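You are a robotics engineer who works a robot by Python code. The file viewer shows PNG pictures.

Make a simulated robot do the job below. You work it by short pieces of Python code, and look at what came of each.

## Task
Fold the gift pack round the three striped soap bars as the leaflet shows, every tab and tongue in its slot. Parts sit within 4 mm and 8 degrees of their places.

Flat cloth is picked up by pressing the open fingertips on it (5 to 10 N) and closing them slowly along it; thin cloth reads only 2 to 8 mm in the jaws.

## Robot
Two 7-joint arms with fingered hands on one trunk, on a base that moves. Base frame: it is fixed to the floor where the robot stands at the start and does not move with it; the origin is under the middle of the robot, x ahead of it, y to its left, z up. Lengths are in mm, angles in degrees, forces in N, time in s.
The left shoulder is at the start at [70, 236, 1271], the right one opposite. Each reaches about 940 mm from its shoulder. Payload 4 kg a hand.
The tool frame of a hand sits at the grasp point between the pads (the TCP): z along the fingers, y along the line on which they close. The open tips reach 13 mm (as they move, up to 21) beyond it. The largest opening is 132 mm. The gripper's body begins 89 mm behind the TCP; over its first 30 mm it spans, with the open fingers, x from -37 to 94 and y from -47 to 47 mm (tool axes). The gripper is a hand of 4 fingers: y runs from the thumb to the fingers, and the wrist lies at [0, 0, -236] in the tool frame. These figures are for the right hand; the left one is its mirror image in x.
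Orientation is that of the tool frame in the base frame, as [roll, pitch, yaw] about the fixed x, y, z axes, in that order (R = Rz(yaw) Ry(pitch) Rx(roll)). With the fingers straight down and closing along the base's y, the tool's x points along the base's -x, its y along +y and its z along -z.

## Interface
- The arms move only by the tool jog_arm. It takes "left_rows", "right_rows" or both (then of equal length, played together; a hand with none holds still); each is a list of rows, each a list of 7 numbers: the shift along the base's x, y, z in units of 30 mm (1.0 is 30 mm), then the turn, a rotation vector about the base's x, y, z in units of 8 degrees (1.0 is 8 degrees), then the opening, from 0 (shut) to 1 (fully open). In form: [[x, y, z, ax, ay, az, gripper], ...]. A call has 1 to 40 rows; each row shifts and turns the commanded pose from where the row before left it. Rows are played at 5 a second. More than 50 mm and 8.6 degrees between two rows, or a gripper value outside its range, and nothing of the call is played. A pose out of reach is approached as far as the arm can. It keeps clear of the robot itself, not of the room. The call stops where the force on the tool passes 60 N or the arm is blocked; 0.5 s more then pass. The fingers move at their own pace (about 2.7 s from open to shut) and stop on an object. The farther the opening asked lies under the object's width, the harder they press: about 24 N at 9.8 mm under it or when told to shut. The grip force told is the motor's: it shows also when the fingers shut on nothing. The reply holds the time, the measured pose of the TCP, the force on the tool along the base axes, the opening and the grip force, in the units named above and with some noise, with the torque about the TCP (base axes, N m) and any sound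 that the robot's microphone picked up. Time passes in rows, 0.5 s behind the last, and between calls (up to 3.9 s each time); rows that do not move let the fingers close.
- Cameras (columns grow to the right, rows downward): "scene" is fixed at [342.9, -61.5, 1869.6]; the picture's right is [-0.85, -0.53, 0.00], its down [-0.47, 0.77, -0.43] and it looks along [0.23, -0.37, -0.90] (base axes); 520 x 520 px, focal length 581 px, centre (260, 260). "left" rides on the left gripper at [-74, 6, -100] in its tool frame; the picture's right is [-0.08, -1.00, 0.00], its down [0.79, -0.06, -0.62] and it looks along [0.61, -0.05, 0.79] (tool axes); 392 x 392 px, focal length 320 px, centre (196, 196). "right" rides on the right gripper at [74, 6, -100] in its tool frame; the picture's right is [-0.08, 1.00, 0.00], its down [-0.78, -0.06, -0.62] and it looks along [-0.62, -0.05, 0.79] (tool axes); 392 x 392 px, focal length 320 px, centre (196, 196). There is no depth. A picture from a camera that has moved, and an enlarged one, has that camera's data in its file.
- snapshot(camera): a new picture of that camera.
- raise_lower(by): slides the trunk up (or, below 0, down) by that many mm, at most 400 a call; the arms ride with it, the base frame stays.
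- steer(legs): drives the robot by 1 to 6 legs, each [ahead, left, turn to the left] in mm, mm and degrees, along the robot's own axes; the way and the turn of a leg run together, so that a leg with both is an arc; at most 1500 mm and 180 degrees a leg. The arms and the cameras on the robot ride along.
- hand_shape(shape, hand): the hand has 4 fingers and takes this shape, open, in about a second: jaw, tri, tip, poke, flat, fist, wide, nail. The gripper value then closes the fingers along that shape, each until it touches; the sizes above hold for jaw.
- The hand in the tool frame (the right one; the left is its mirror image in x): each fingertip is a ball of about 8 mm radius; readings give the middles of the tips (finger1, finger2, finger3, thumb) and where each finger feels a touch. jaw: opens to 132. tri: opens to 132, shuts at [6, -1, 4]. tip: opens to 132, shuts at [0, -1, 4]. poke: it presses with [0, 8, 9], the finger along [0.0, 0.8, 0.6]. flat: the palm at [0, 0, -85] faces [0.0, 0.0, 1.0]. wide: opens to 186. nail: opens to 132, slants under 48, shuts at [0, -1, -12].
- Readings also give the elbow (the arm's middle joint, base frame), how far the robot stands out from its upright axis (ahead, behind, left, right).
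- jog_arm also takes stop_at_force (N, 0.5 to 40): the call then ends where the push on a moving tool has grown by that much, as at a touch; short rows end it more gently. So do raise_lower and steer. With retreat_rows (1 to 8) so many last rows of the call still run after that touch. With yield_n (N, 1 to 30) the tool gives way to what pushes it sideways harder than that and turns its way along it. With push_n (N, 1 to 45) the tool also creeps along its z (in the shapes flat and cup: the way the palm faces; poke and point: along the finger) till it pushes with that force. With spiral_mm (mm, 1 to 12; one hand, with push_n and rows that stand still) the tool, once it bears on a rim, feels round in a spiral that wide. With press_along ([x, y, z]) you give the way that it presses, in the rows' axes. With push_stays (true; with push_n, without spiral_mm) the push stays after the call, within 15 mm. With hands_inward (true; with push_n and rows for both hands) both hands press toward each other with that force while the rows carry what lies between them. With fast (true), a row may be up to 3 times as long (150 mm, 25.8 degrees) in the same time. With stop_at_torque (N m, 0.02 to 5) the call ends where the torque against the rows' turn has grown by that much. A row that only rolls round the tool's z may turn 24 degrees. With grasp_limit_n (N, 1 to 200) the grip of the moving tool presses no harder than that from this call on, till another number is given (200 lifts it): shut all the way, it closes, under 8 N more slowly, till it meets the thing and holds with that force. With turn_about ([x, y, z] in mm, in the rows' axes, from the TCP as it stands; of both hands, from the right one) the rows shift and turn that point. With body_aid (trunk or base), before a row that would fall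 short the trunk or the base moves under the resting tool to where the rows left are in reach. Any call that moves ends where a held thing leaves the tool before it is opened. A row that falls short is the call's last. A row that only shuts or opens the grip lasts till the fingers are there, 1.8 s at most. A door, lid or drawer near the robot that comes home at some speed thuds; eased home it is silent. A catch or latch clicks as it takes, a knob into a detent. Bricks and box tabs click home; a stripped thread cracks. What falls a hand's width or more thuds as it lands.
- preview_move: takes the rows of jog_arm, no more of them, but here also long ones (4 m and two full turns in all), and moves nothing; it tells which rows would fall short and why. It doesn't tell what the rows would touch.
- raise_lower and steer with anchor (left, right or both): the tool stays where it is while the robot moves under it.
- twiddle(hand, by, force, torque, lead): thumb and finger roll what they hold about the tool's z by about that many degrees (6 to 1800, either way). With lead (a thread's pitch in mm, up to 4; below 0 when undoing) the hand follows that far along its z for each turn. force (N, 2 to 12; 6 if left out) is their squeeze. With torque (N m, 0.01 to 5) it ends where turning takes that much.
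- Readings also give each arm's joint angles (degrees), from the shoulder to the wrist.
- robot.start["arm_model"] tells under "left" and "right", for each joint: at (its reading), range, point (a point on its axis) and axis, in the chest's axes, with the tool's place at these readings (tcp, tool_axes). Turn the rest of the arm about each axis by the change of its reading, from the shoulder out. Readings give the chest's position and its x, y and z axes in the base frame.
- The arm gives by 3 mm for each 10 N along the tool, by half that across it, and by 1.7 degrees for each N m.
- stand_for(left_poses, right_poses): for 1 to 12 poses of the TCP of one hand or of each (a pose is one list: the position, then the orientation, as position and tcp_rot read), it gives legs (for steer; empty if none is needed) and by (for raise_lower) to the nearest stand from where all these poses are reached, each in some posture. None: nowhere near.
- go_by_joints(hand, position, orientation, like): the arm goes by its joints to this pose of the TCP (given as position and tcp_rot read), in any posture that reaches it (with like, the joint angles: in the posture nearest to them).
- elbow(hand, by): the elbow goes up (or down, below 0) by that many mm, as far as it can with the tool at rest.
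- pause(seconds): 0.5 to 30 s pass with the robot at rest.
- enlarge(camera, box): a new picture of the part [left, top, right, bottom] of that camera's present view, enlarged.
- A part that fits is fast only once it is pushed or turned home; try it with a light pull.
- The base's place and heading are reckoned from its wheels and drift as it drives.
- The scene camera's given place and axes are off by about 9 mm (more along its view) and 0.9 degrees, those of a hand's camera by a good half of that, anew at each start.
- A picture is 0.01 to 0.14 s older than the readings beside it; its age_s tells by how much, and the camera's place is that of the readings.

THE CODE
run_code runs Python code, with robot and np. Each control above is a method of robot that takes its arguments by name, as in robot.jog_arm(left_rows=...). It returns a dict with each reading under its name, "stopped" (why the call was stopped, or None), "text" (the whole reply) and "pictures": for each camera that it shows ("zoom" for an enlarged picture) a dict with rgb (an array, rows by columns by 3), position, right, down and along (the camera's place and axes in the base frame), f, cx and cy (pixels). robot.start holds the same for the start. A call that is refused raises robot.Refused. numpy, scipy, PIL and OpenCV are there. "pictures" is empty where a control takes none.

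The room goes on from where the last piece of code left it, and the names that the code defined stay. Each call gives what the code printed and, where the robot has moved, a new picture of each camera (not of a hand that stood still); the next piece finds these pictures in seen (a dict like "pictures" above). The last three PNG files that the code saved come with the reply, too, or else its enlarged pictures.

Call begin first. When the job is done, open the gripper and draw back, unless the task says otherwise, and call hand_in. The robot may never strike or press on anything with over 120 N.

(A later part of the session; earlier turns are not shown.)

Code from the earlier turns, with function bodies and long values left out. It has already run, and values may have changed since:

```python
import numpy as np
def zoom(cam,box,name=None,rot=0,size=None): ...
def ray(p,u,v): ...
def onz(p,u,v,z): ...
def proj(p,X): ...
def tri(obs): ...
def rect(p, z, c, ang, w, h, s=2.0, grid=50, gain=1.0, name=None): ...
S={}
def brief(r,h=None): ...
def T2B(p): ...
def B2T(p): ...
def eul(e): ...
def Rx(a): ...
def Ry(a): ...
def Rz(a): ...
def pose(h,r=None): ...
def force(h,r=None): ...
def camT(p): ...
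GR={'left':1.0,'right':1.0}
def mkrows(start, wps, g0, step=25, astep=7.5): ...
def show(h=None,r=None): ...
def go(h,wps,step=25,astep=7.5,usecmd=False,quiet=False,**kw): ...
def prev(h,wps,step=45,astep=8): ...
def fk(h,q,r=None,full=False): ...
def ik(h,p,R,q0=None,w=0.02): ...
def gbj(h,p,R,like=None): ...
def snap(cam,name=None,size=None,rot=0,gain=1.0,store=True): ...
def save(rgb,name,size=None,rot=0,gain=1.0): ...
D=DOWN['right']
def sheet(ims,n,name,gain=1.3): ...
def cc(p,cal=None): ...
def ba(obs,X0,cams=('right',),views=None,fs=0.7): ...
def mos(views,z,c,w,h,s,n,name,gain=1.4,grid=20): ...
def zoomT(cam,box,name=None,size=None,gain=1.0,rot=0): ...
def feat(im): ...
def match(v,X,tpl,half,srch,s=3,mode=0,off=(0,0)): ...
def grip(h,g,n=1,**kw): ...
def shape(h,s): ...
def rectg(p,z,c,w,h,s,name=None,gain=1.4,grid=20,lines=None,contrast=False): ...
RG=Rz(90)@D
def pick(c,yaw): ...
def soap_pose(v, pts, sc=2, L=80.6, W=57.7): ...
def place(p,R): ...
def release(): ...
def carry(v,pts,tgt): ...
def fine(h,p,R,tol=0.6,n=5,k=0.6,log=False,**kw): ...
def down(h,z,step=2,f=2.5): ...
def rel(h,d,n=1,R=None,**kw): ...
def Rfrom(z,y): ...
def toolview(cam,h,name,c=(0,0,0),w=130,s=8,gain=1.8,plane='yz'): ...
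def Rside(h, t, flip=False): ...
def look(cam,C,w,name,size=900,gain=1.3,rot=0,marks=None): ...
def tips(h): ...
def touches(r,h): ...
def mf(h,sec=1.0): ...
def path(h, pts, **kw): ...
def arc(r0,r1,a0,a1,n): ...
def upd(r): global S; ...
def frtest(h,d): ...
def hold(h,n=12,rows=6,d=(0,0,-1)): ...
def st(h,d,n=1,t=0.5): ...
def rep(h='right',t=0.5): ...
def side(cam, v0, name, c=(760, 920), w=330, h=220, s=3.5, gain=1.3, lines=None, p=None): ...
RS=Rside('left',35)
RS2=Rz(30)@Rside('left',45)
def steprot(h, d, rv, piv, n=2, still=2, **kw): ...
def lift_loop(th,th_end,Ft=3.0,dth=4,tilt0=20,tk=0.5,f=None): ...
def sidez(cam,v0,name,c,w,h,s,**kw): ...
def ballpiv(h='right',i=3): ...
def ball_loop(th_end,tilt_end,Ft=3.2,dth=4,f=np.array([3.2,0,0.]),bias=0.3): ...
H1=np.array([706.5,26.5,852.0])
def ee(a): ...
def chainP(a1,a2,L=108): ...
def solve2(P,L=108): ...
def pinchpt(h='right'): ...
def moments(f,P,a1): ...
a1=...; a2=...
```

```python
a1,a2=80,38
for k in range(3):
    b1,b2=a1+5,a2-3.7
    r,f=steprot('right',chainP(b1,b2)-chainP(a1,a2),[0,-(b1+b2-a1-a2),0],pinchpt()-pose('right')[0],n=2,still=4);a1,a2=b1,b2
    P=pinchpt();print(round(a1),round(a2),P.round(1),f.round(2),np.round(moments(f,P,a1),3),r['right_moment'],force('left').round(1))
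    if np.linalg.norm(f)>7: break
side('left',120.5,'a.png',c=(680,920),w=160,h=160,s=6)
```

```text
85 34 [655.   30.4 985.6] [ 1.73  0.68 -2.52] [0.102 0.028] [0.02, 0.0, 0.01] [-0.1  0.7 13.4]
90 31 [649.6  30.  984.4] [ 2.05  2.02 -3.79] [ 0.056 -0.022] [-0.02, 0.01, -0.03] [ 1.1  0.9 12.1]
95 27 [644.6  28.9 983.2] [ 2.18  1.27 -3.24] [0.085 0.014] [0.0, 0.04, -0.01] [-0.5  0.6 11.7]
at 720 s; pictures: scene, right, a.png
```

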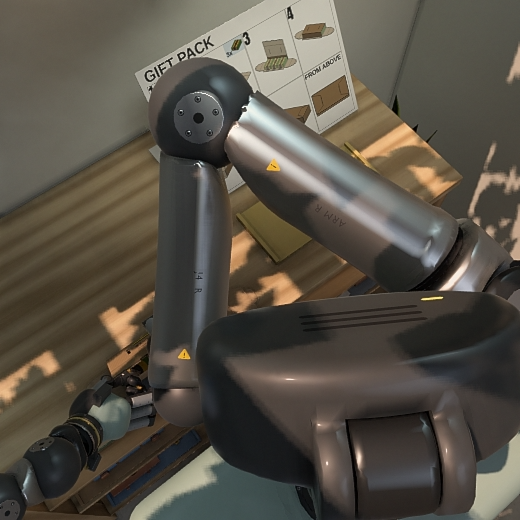

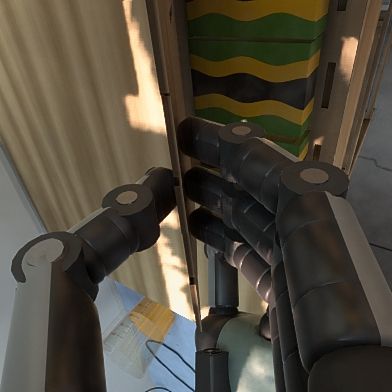

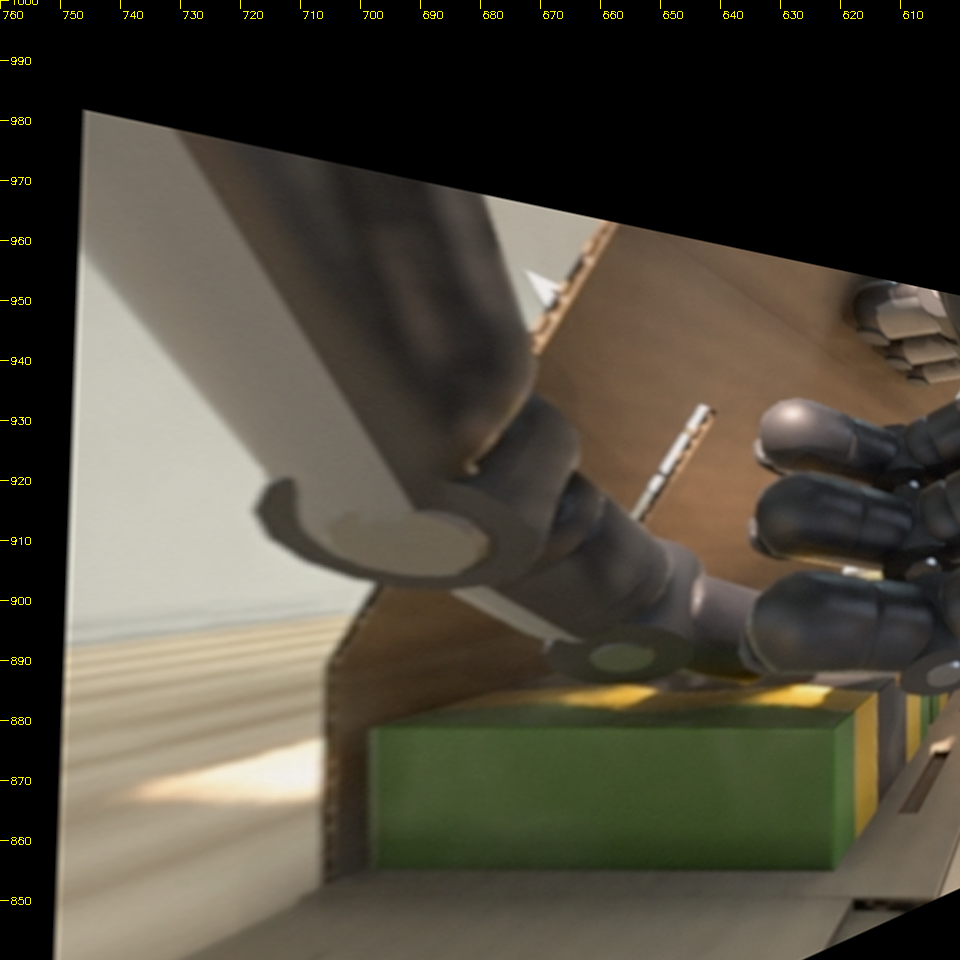

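```python
a1,a2=91,31
def chain_step(b1,b2,still=4,n=2):
    global a1,a2
    r,f=steprot('right',chainP(b1,b2,110)-chainP(a1,a2,110),[0,-(b1+b2-a1-a2),0],pinchpt()-pose('right')[0],n=n,still=still);a1,a2=b1,b2
    P=pinchpt();print(round(a1),round(a2),P.round(1),f.round(2),np.round(moments(f,P,a1),3),force('left').round(1));return f
chain_step(94,29);chain_step(97,27)
side('left',120.5,'a.png',c=(680,920),w=160,h=160,s=5)
for b1,b2 in [(90,27),(83,26),(76,25),(70,24)]: chain_step(b1,b2)
rel('left',[0,0,10],2);rel('left',[-10,30,25],2)
go('left',[([650,220,950],RS),([700,320,950],Rside('left',45))],quiet=True);shape('left','jaw')
print(mf('right',2))
side('left',120.5,'b.png',c=(700,940),w=300,h=230,s=4)
```

```text
94 29 [642.2  28.8 981.8] [ 2.28  0.36 -3.59] [ 0.066 -0.012] [-0.3  0.3 11.6]
97 27 [639.2  29.6 980.4] [ 2.19 -1.2  -3.34] [ 0.057 -0.011] [-0.5  0.5 11.9]
90 27 [654.1  30.  988.6] [ 1.71 -2.23 -3.55] [ 0.047 -0.018] [-1.   0.5 12.4]
83 26 [673.6  29.1 995. ] [ 0.64 -2.09 -2.25] [ 0.018 -0.017] [-0.  -0.5 11.2]
76 25 [692.8  30.4 997.1] [ 0.35 -2.22 -0.12] [0.049 0.035] [-0.1  0.3 12.2]
70 24 [708.8  29.7 997.8] [ 0.21  1.41 -1.22] [0.034 0.01 ] [-0.4 -0.  11.7]
[ 0.19  0.32 -0.81]
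at 735 s; pictures: scene, right, left, a.png, b.png
```

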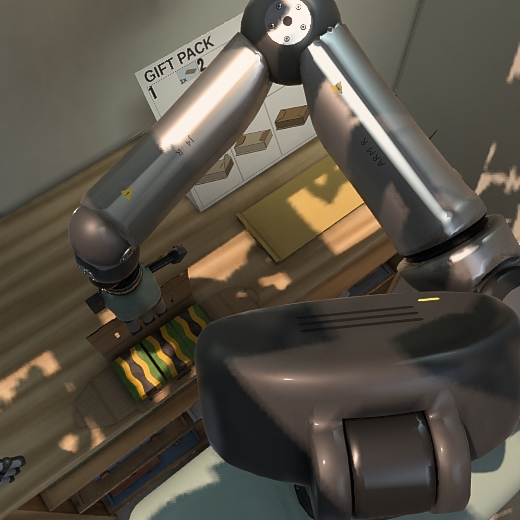

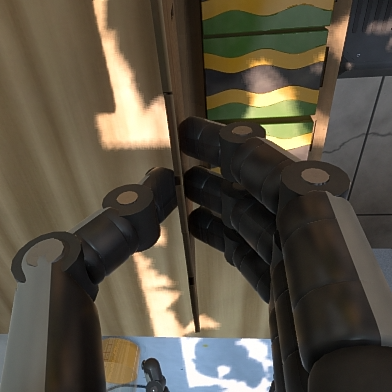

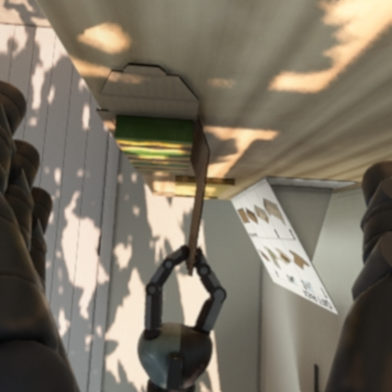

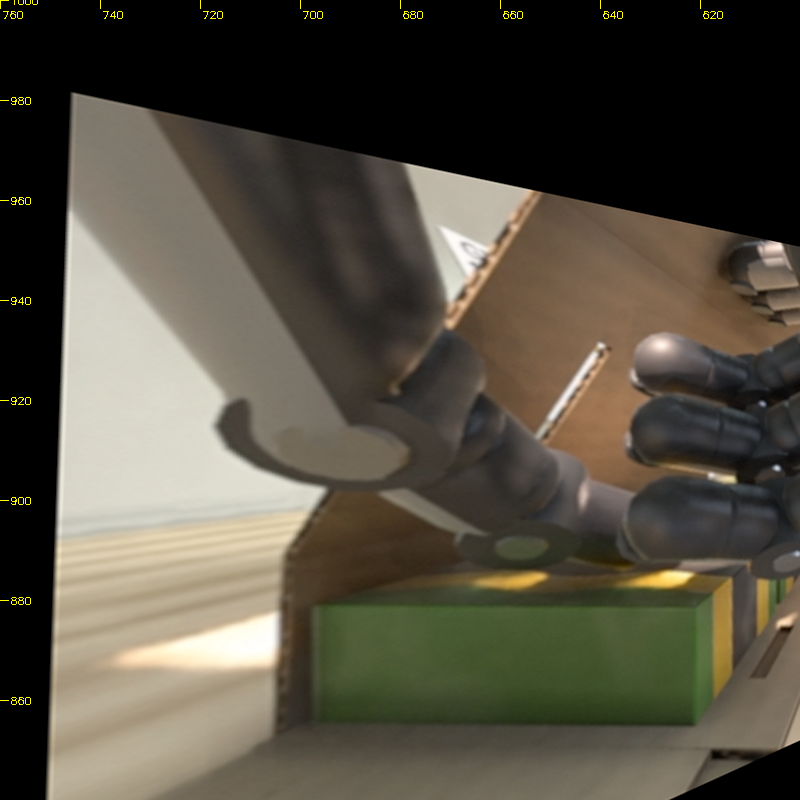

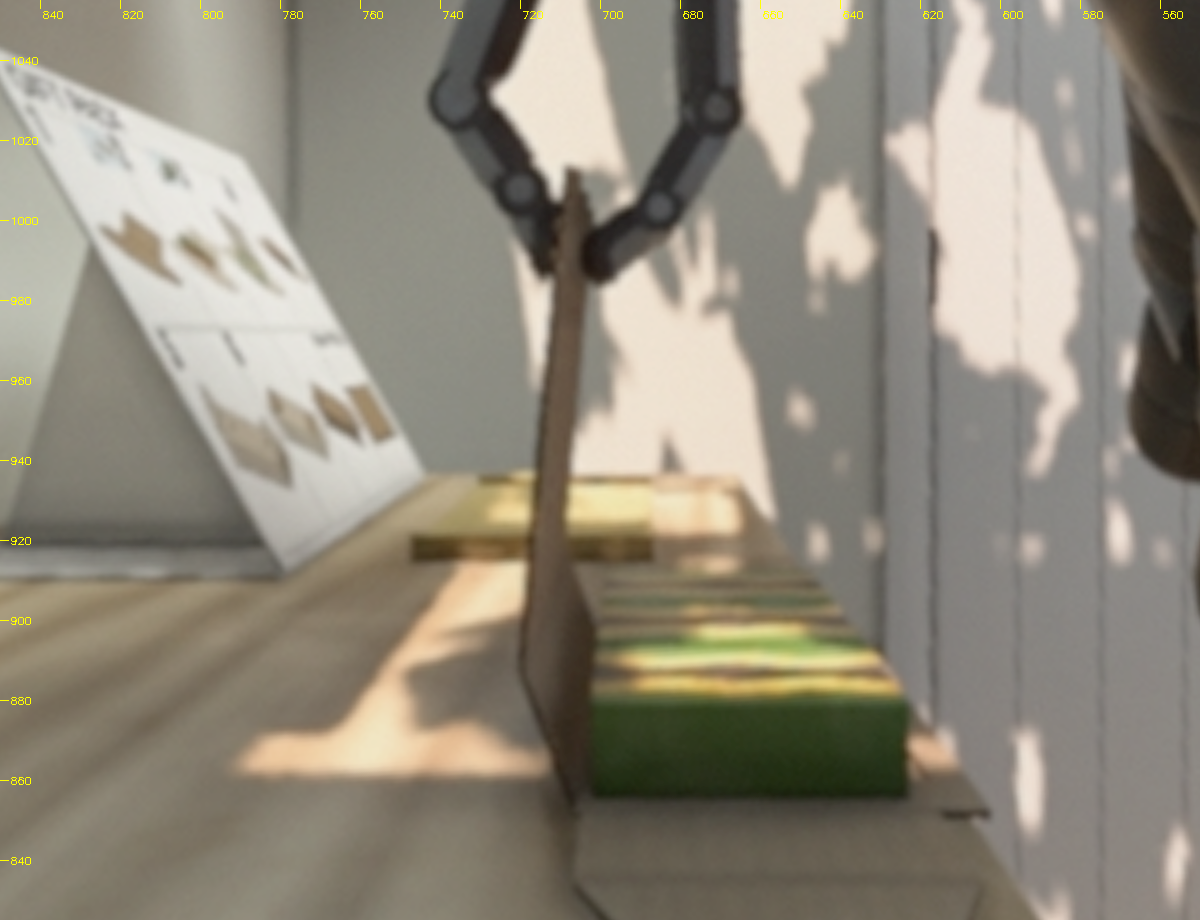

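```python
P=pinchpt();p,R=pose('right');print(P,R.round(2),(P-H1).round(1))
L3=np.linalg.norm((P-chainP(69,26.5,92))[[0,2]]);print('L3',L3)
offT=R.T@(P-p);Rcur=R.copy();phi0=95.5
def pinch_pose(a1,a2,a3,lead=0):
    phi=a1+a2+a3;Rn=Ry(-(phi+lead-phi0))@Rcur
    Pn=chainP(a1,a2,92)+L3*ee(phi);Pn[1]=P[1]
    return Pn-Rn@offT,Rn
wps=[pinch_pose(*a) for a in [(64,21,10),(60,17,30),(58,15,60),(58,14,90),(58,14,105),(58,14,120)]]
prev('right',wps)
q=S['right_joint angles']
for w in wps:
    q,e=ik('right',w[0],w[1],q);print(q.round(),round(e,1),fk('right',q,full=True)[2][[3,5]].round().tolist())
```

```text
[709.67248121  29.10614123 997.60087822] [[ 0.   -1.    0.06]
 [-1.   -0.   -0.  ]
 [ 0.   -0.06 -1.  ]] [  3.2   2.6 145.6]
L3 18.619652931798974
right hand would fall short: row 4, 5, 6 (row 4: the arm would meet the robot's body; short by 10.0 mm and 24.0 degrees; another posture of the arm reaches the last pose; with body_aid the robot looks for a place from which the rows are in reach)
right fingertips at the last pose, as now bent (base frame): [[697.0, -247.0, 961.0], [705.0, -226.0, 961.0], [713.0, -204.0, 961.0], [700.0, -224.0, 976.0]]
[ 115.    3. -117.  106.  -60.   15.   11.] 0.0 [[666.0, -223.0, 1440.0], [712.0, 30.0, 1236.0]]
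[ 116.    1. -118.  113.  -60.    0.   18.] 0.0 [[662.0, -210.0, 1446.0], [674.0, 30.0, 1223.0]]
[ 117.  -15. -124.  122.  -71.  -27.   47.] 0.0 [[645.0, -113.0, 1438.0], [580.0, 30.0, 1164.0]]
[ 110.  -21. -132.  124.  -82.  -48.   61.] 55.1 [[649.0, -84.0, 1392.0], [562.0, -3.0, 1114.0]]
[ 107.  -21. -138.  122.  -82.  -59.   61.] 92.8 [[654.0, -86.0, 1373.0], [571.0, -22.0, 1089.0]]
[ 101.  -21. -145.  117.  -82.  -73.   58.] 128.1 [[661.0, -89.0, 1341.0], [584.0, -40.0, 1052.0]]
at 735 s; pictures: scene
```

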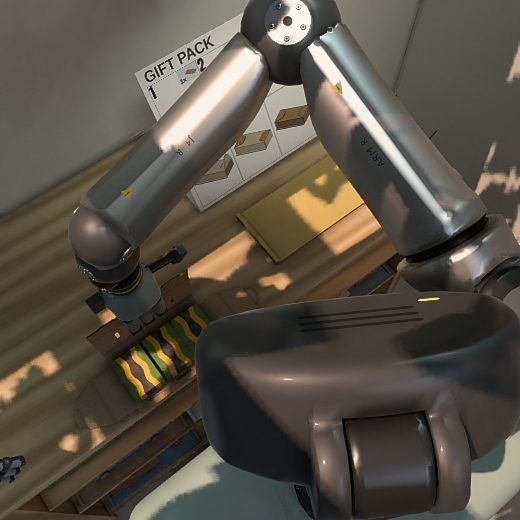

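```python
a1,a2=69,26.5
chain_step(64,23,still=2)
for g in (0.1,0.25,0.5): grip('right',g,2,grasp_limit_n=200)
rel('right',[0,0,60],4)
print(mf('right',1))
side('left',120.5,'b.png',c=(720,940),w=300,h=230,s=4)
def Rsp(phi,h='right'):
    y=np.array([np.sin(np.radians(phi)),0,-np.cos(np.radians(phi))]);return Rfrom([0,1 if h=='right' else -1,0],y)
prev('right',[([720,-100,1080],RG),([720,-130,1050],Rx(45)@D),([735,-130,1000],Rz(-90)@Rx(0)@D@np.eye(3))][:2]+[([740,-120,990],Rsp(80)),([740,-55,990],Rsp(80)),([740,-55,990],Rsp(130)),([740,-55,980],Rsp(190))])
for ph in (80,130,190):
    q,e=ik('right',[740,-55,990],Rsp(ph),[68,64,-113,115,23,25,0]);print(q.round(),round(e,1),fk('right',q,full=True)[2][[3,4,5]].round().tolist())
```

```text
64 23 [729.5  29.  997.5] [-0.1  -0.2  -0.83] [ 0.005 -0.006] [-0.2 -1.   0.1]
[ 0.18  0.08 -0.28]
every row is in reach
right fingertips at the last pose, as now bent (base frame): [[652.0, -290.0, 1016.0], [673.0, -298.0, 1018.0], [694.0, -305.0, 1023.0], [686.0, -303.0, 938.0]]
[ 47.  56. -84.  97.  -5.  49. 148.] 0.0 [[506.0, -502.0, 1165.0], [696.0, -343.0, 1029.0], [740.0, -291.0, 990.0]]
[ 53.  56. -94.  97.   3.  49. 103.] 0.0 [[518.0, -502.0, 1179.0], [693.0, -343.0, 1026.0], [740.0, -291.0, 990.0]]
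[  60.   56. -105.   97.   13.   49.   48.] 0.0 [[532.0, -500.0, 1195.0], [690.0, -343.0, 1022.0], [740.0, -291.0, 990.0]]
at 742 s; pictures: scene, right, b.png
```

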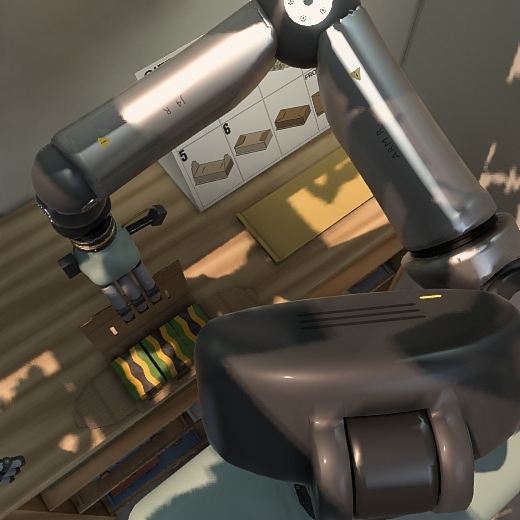

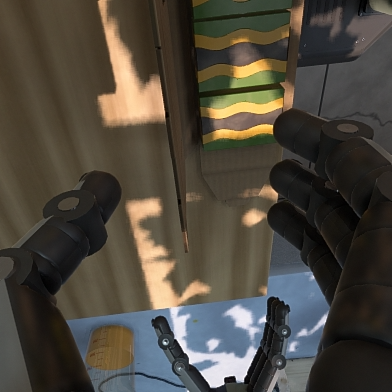

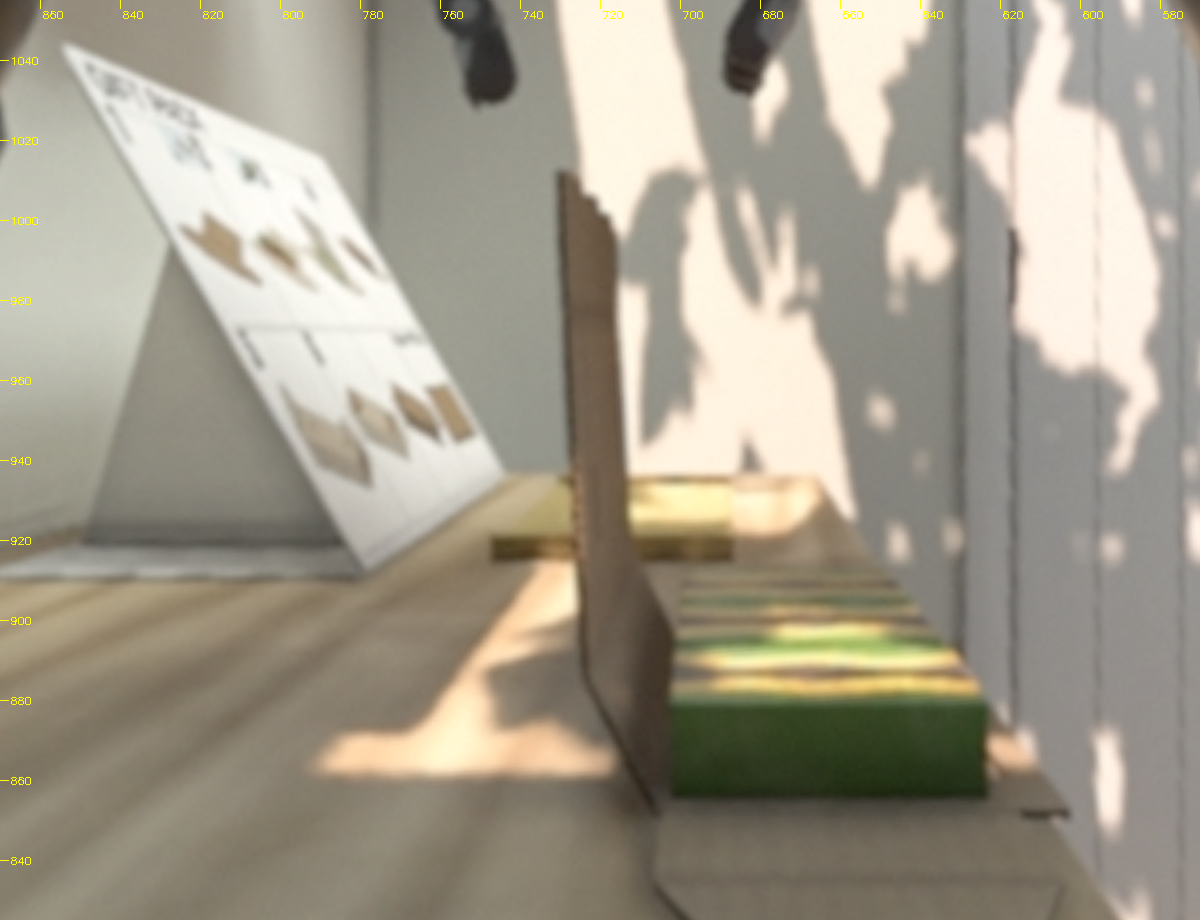

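```python
grip('right',0.4,1)
go('right',[([720,-100,1080],RG),([720,-130,1050],Rx(45)@D),([729,-120,990.5],Rsp(87.5))])
fine('right',[729,-90,990.5],Rsp(87.5),tol=0.8,k=0.5)
print(tips('right').round(1))
v=snap('right','b.png',784,gain=1.4,store=False)
side('right',-67,'a.png',c=(728,980),w=120,h=120,s=7,p=v)
```

```text
t=751.4 stopped=None
 right: p=[ 728.3 -119.4  990.5] z=[-0.003  1.     0.004] y=[ 0.999  0.004 -0.049] F=[-0.6  0.2  1. ] gap=52.4 gf=0.0 q=[ 52  63 -92  97   1  56 144]
   ["right joints allow a turn about the tool's z of: [70.0, -340.0]"]
[[ 764.6  -85.3 1011.6]
 [ 763.3  -86.1  989.7]
 [ 762.3  -85.8  966.4]
 [ 693.5  -88.   991.8]]
at 755 s; pictures: scene, right, b.png, a.png
```

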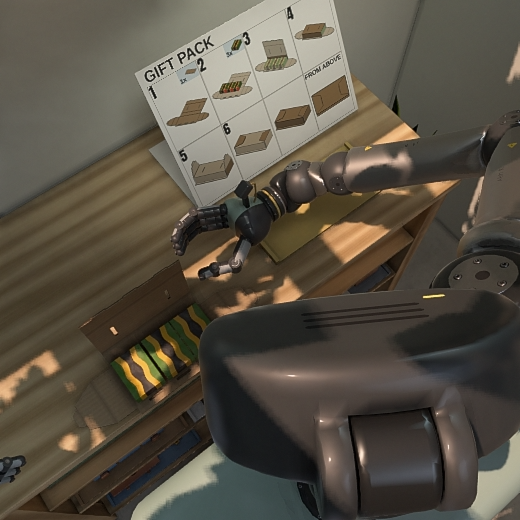

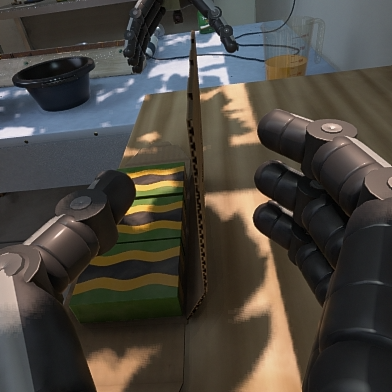

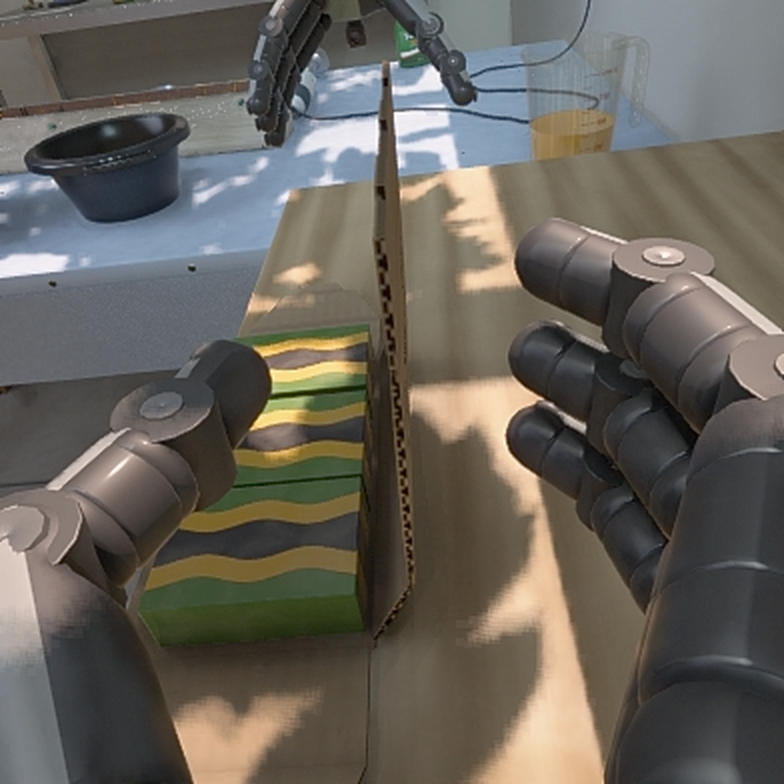

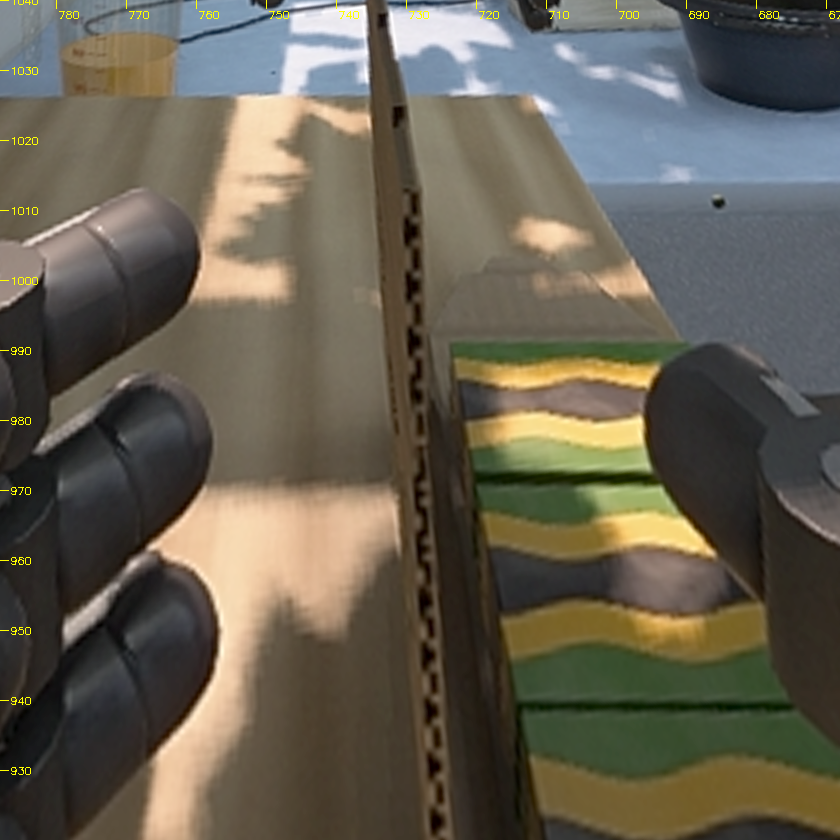

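```python
go('right',[([729.5,-41,989],Rsp(87.5))],step=10,quiet=True)
print(fine('right',[729.5,-41,989],Rsp(87.5),tol=0.8,k=0.5,n=3))
r=grip('right',0.0,6,grasp_limit_n=14);print(mf('right',1.5),tips('right').round(1),touches(S,'right'),S['right_gripper_force'],S['right_finger_gap']);show('right')
side('left',120.5,'a.png',c=(700,940),w=260,h=220,s=4)
sidez('left',-36,'b.png',(725,985),110,100,8);
```

```text
[728.63410754 -41.49490721 989.1       ]
[ 0.11  0.66 -0.07] [[ 733.5  -36.5 1012.7]
 [ 733.4  -35.6  989.7]
 [ 732.9  -34.8  966.9]
 [ 718.3  -37.1  989.7]] [[728.4, -35.5, 1012.4], [727.3, -35.0, 989.9], [727.2, -34.9, 966.3], [724.4, -37.2, 989.8]] 14.0 0.1
t=762.7 stopped=None
 right: p=[729.1 -40.2 989.5] z=[ 0.002  1.    -0.002] y=[ 0.999 -0.002 -0.042] F=[1.  1.2 0.2] gap=0.1 gf=14.0 q=[ 50  56 -90 100   0  46 143]
at 763 s; pictures: scene, right, a.png, b.png
```

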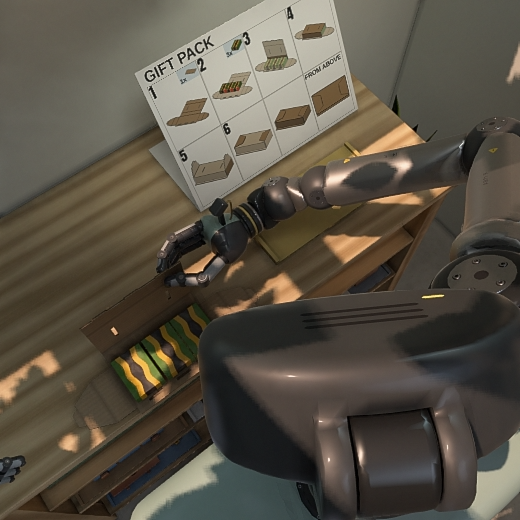

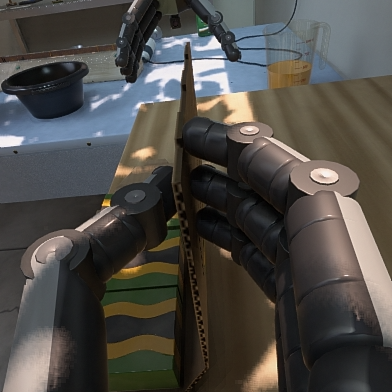

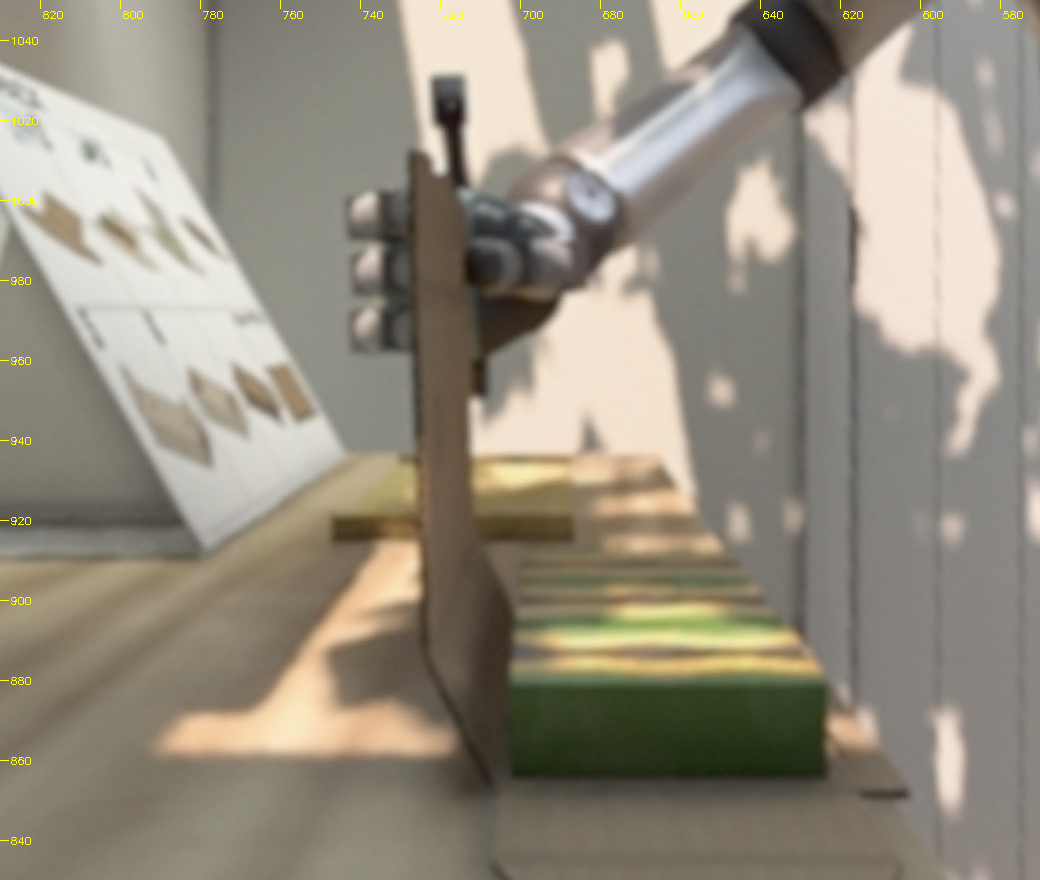

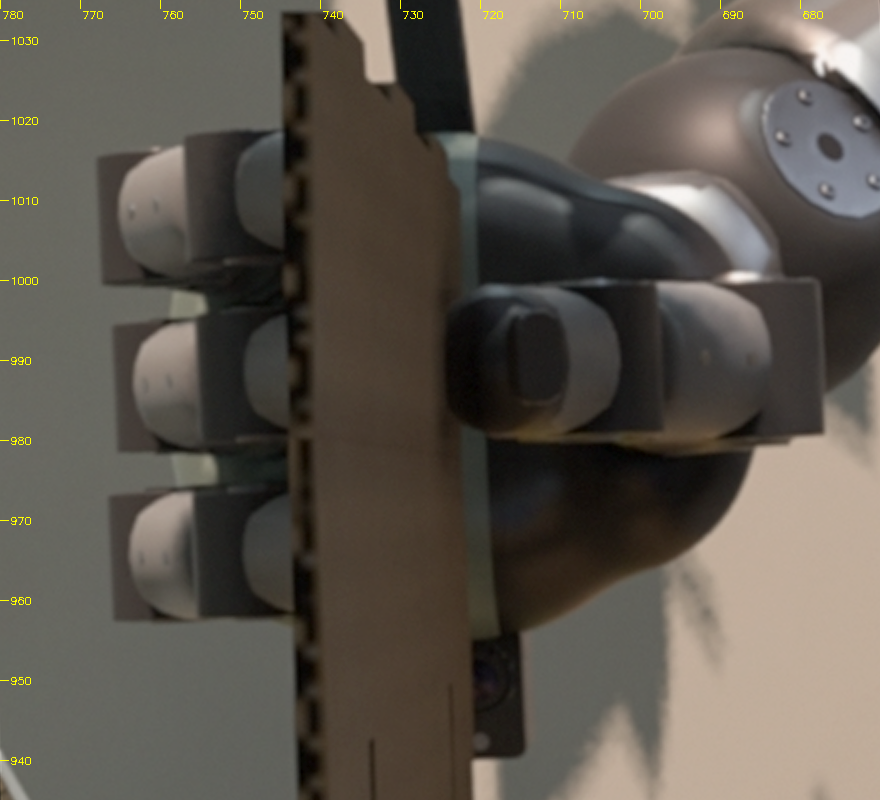

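```python
H1=np.array([706.5,-36,851.5])
def H3p(a1,a2): return H1+38*ee(a1)+92*ee(a1+a2)
a1,a2,a3=62,27,0
print(H3p(a1,a2))
p,R=pose('right');h3tool=R.T@(np.array([725.6,-36,976.8])-p)
def roll_step(b1,b2,b3,still=2,n=2):
    global a1,a2,a3
    p,R=pose('right')
    r,f=steprot('right',H3p(b1,b2)-H3p(a1,a2),[0,-(b1+b2+b3-a1-a2-a3),0],R@h3tool,n=n,still=still);a1,a2,a3=b1,b2,b3
    p,R=pose('right');tc=touches(r,'right')
    print(a1,a2,a3,(p+R@h3tool).round(1),f.round(2),B2T(r['right_moment']).round(2),[t is not None for t in tc or []],r['stopped'],'reach' in r['text']);return f
for b in [(65,30,6),(68,33,14),(70,36,22),(72,38,32),(73,39,42),(74,40,52)]:
    f=roll_step(*b)
    if np.linalg.norm(f)>4: break
side('left',120.5,'a.png',c=(700,940),w=260,h=220,s=4)
```

```text
[725.94554078 -36.         977.03799648]
65 30 6 [714.5 -36.1 976.5] [-0.41 -0.83  1.51] [0.03 0.05 0.  ] [True, True, True, True] None False
68 33 14 [704.7 -33.6 975.9] [-0.56 -0.42  0.29] [ 0.02  0.1  -0.01] [True, True, True, True] None False
70 36 22 [694.4 -34.8 974.9] [-0.53  0.74 -0.01] [0.07 0.13 0.01] [True, True, True, True] None False
72 38 32 [685.5 -35.1 971.6] [-0.85  0.6  -0.2 ] [0.09 0.14 0.06] [True, True, True, True] None False
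73 39 42 [683.  -35.2 971.4] [-0.74 -0.17 -0.08] [0.06 0.17 0.07] [True, True, False, True] None False
74 40 52 [678.8 -35.  970.2] [ 0.21 -0.17 -0.22] [0.05 0.16 0.11] [True, True, False, True] None False
at 768 s; pictures: scene, right, a.png
```

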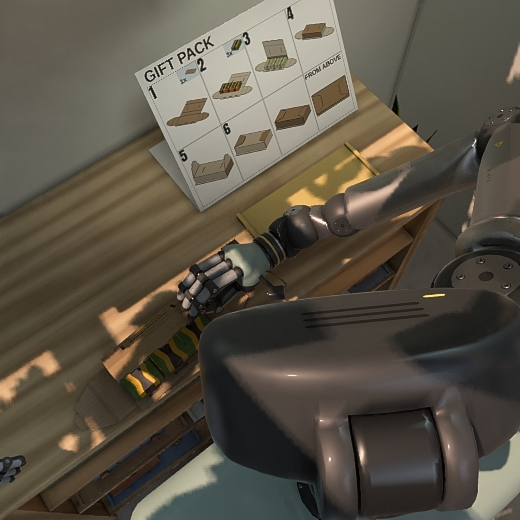

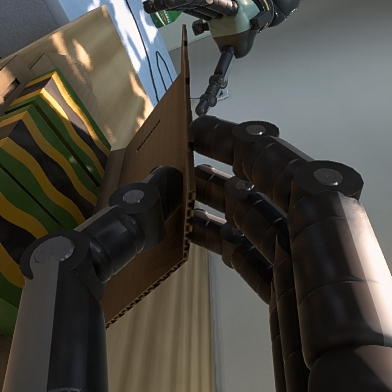

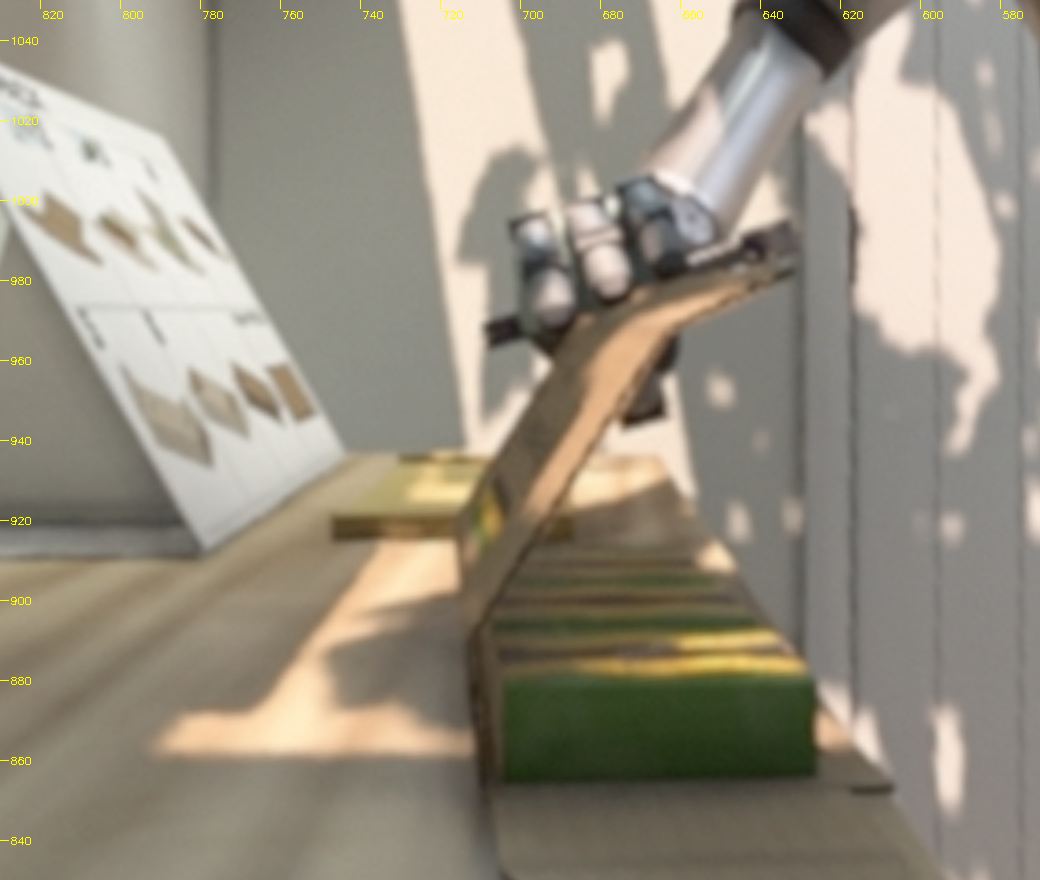

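```python
for b in [(74,41,60),(74,42,68),(74,43,76),(74,44,84),(74,45,92),(74,45,100)]:
    f=roll_step(*b)
    if np.linalg.norm(f)>4: break
side('left',120.5,'a.png',c=(690,930),w=260,h=200,s=4)
v=snap('right','b.png',784,gain=1.4,store=False)
```

```text
74 41 60 [677.7 -34.4 968.5] [-0.75  0.17 -0.08] [0.03 0.2  0.07] [True, True, False, True] None False
74 42 68 [677.4 -35.9 969.6] [-0.48 -0.24 -0.01] [0.06 0.16 0.06] [True, True, False, True] None False
74 43 76 [676.3 -36.  967.7] [-0.72 -0.37 -0.05] [0.01 0.16 0.08] [True, True, False, True] None False
74 44 84 [673.3 -34.5 966.7] [-0.57  0.06  0.01] [-0.    0.15  0.04] [True, True, False, True] None False
74 45 92 [673.1 -37.2 966.3] [-0.31 -0.18  0.26] [0.05 0.19 0.06] [True, True, False, True] None False
74 45 100 [671.7 -36.6 968.2] [-0.16 -0.17 -0.42] [-0.    0.15  0.04] [True, True, False, True] None False
at 774 s; pictures: scene, right, a.png, b.png
```

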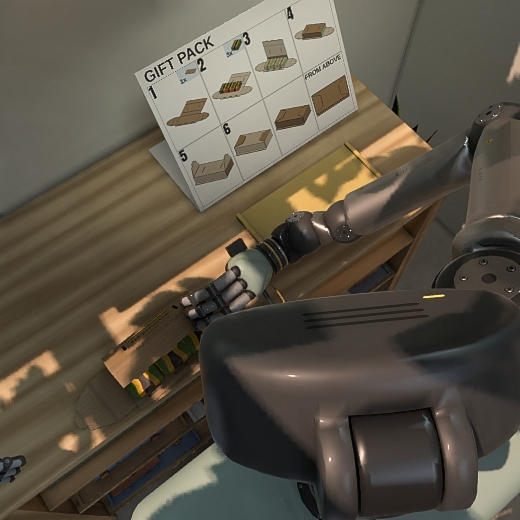

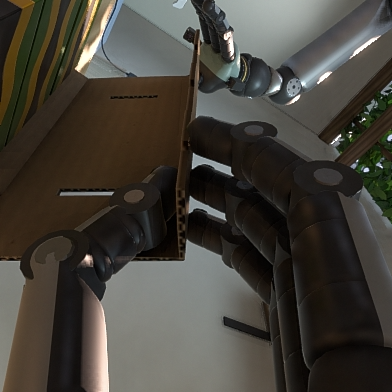

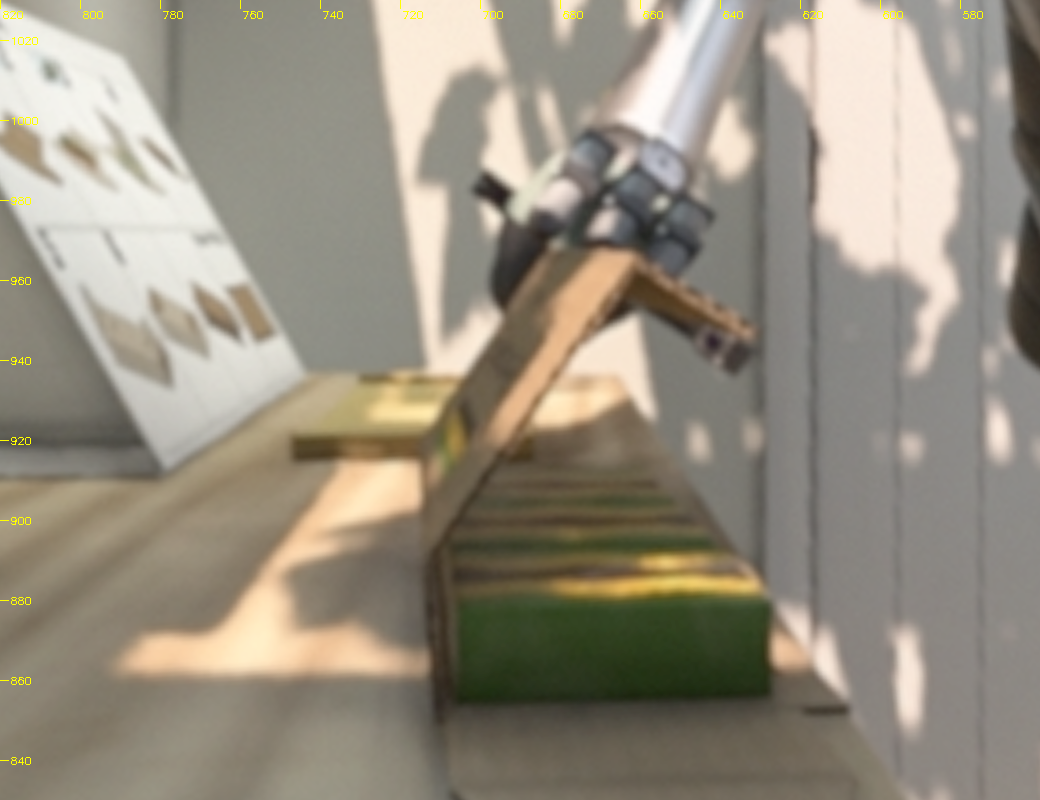

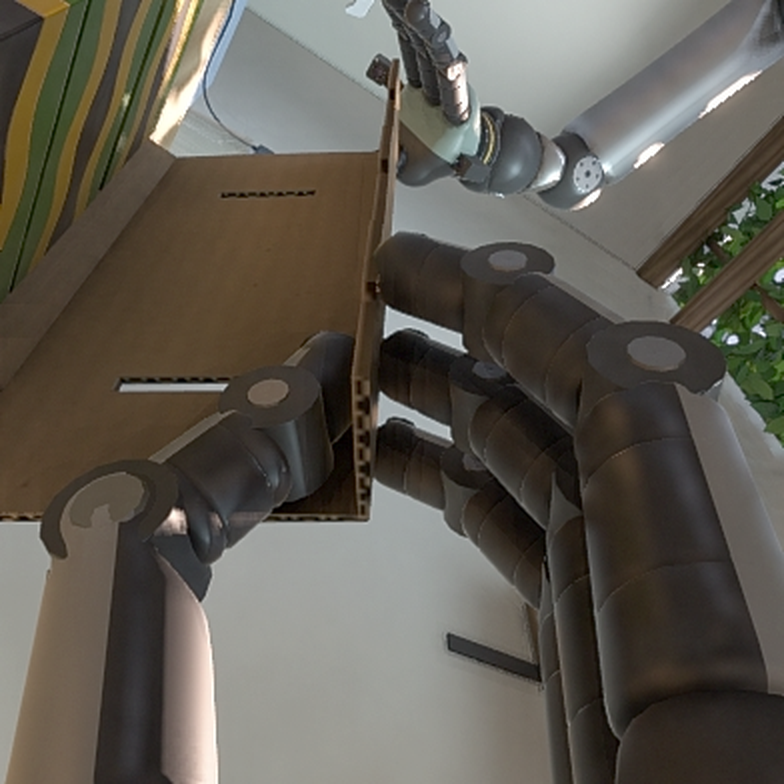

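```python
for b in [(74,45,106),(74,45,112),(74,45,118)]:
    f=roll_step(*b)
    m=B2T(S['right_moment'])[1]
    if np.linalg.norm(f)>4 or m>0.32: break
print(touches(S,'right'))
side('left',120.5,'a.png',c=(690,930),w=260,h=200,s=4)
```

```text
74 45 106 [672.1 -35.6 966.5] [-0.57  0.93 -0.43] [0.07 0.21 0.03] [True, True, False, True] None False
74 45 112 [672.9 -35.9 966.7] [-0.73  0.76 -0.21] [0.06 0.2  0.04] [True, True, False, True] None False
74 45 118 [672.3 -34.6 967.3] [-0.14 -0.06  0.36] [0.1  0.25 0.08] [True, True, False, True] None False
[[649.8, -33.4, 938.8], [663.3, -32.9, 956.7], None, [668.0, -36.2, 956.2]]
at 777 s; pictures: scene, right, a.png
```

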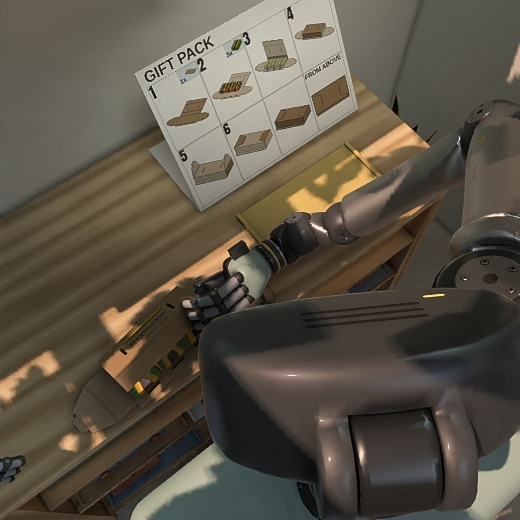

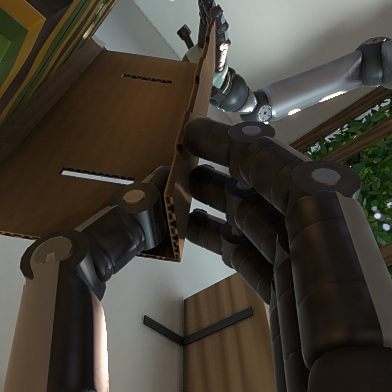

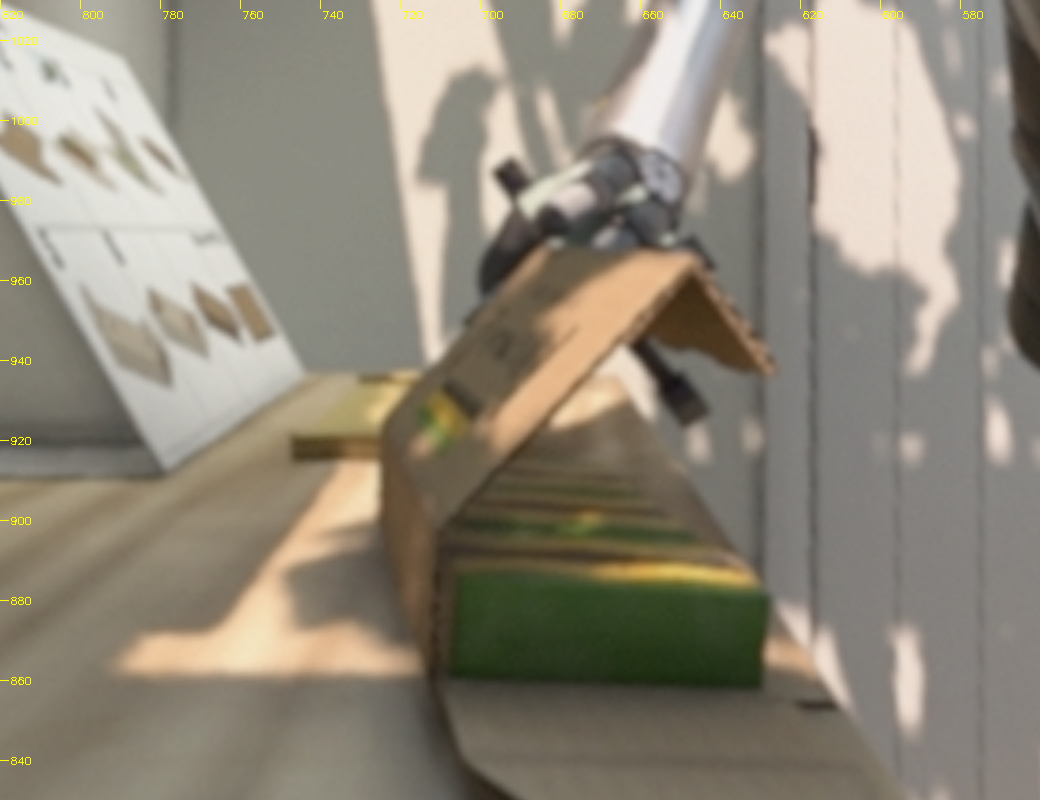

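```python
for b in [(74,45,112),(74,45,104),(73,43,96),(71,40,88),(69,37,81)]:
    f=roll_step(*b)
side('left',120.5,'a.png',c=(690,930),w=260,h=200,s=4)
```

```text
74 45 112 [672.  -34.8 968.2] [ 0.25 -0.54  0.13] [-0.    0.13 -0.05] [True, True, False, True] None False
74 45 104 [672.9 -36.  966.6] [ 0.52 -0.55 -0.26] [-0.03  0.14 -0.06] [True, True, False, True] None False
73 43 96 [675.5 -36.6 969.5] [ 0.05 -1.01  0.02] [0.04 0.06 0.01] [True, True, False, True] None False
71 40 88 [686.4 -34.8 973.7] [ 0.58 -0.31  0.05] [0.03 0.05 0.  ] [True, True, False, True] None False
69 37 81 [695.  -35.3 973.1] [0.06 0.37 0.12] [ 0.05  0.05 -0.04] [True, True, False, True] None False
at 781 s; pictures: scene, right, a.png
```

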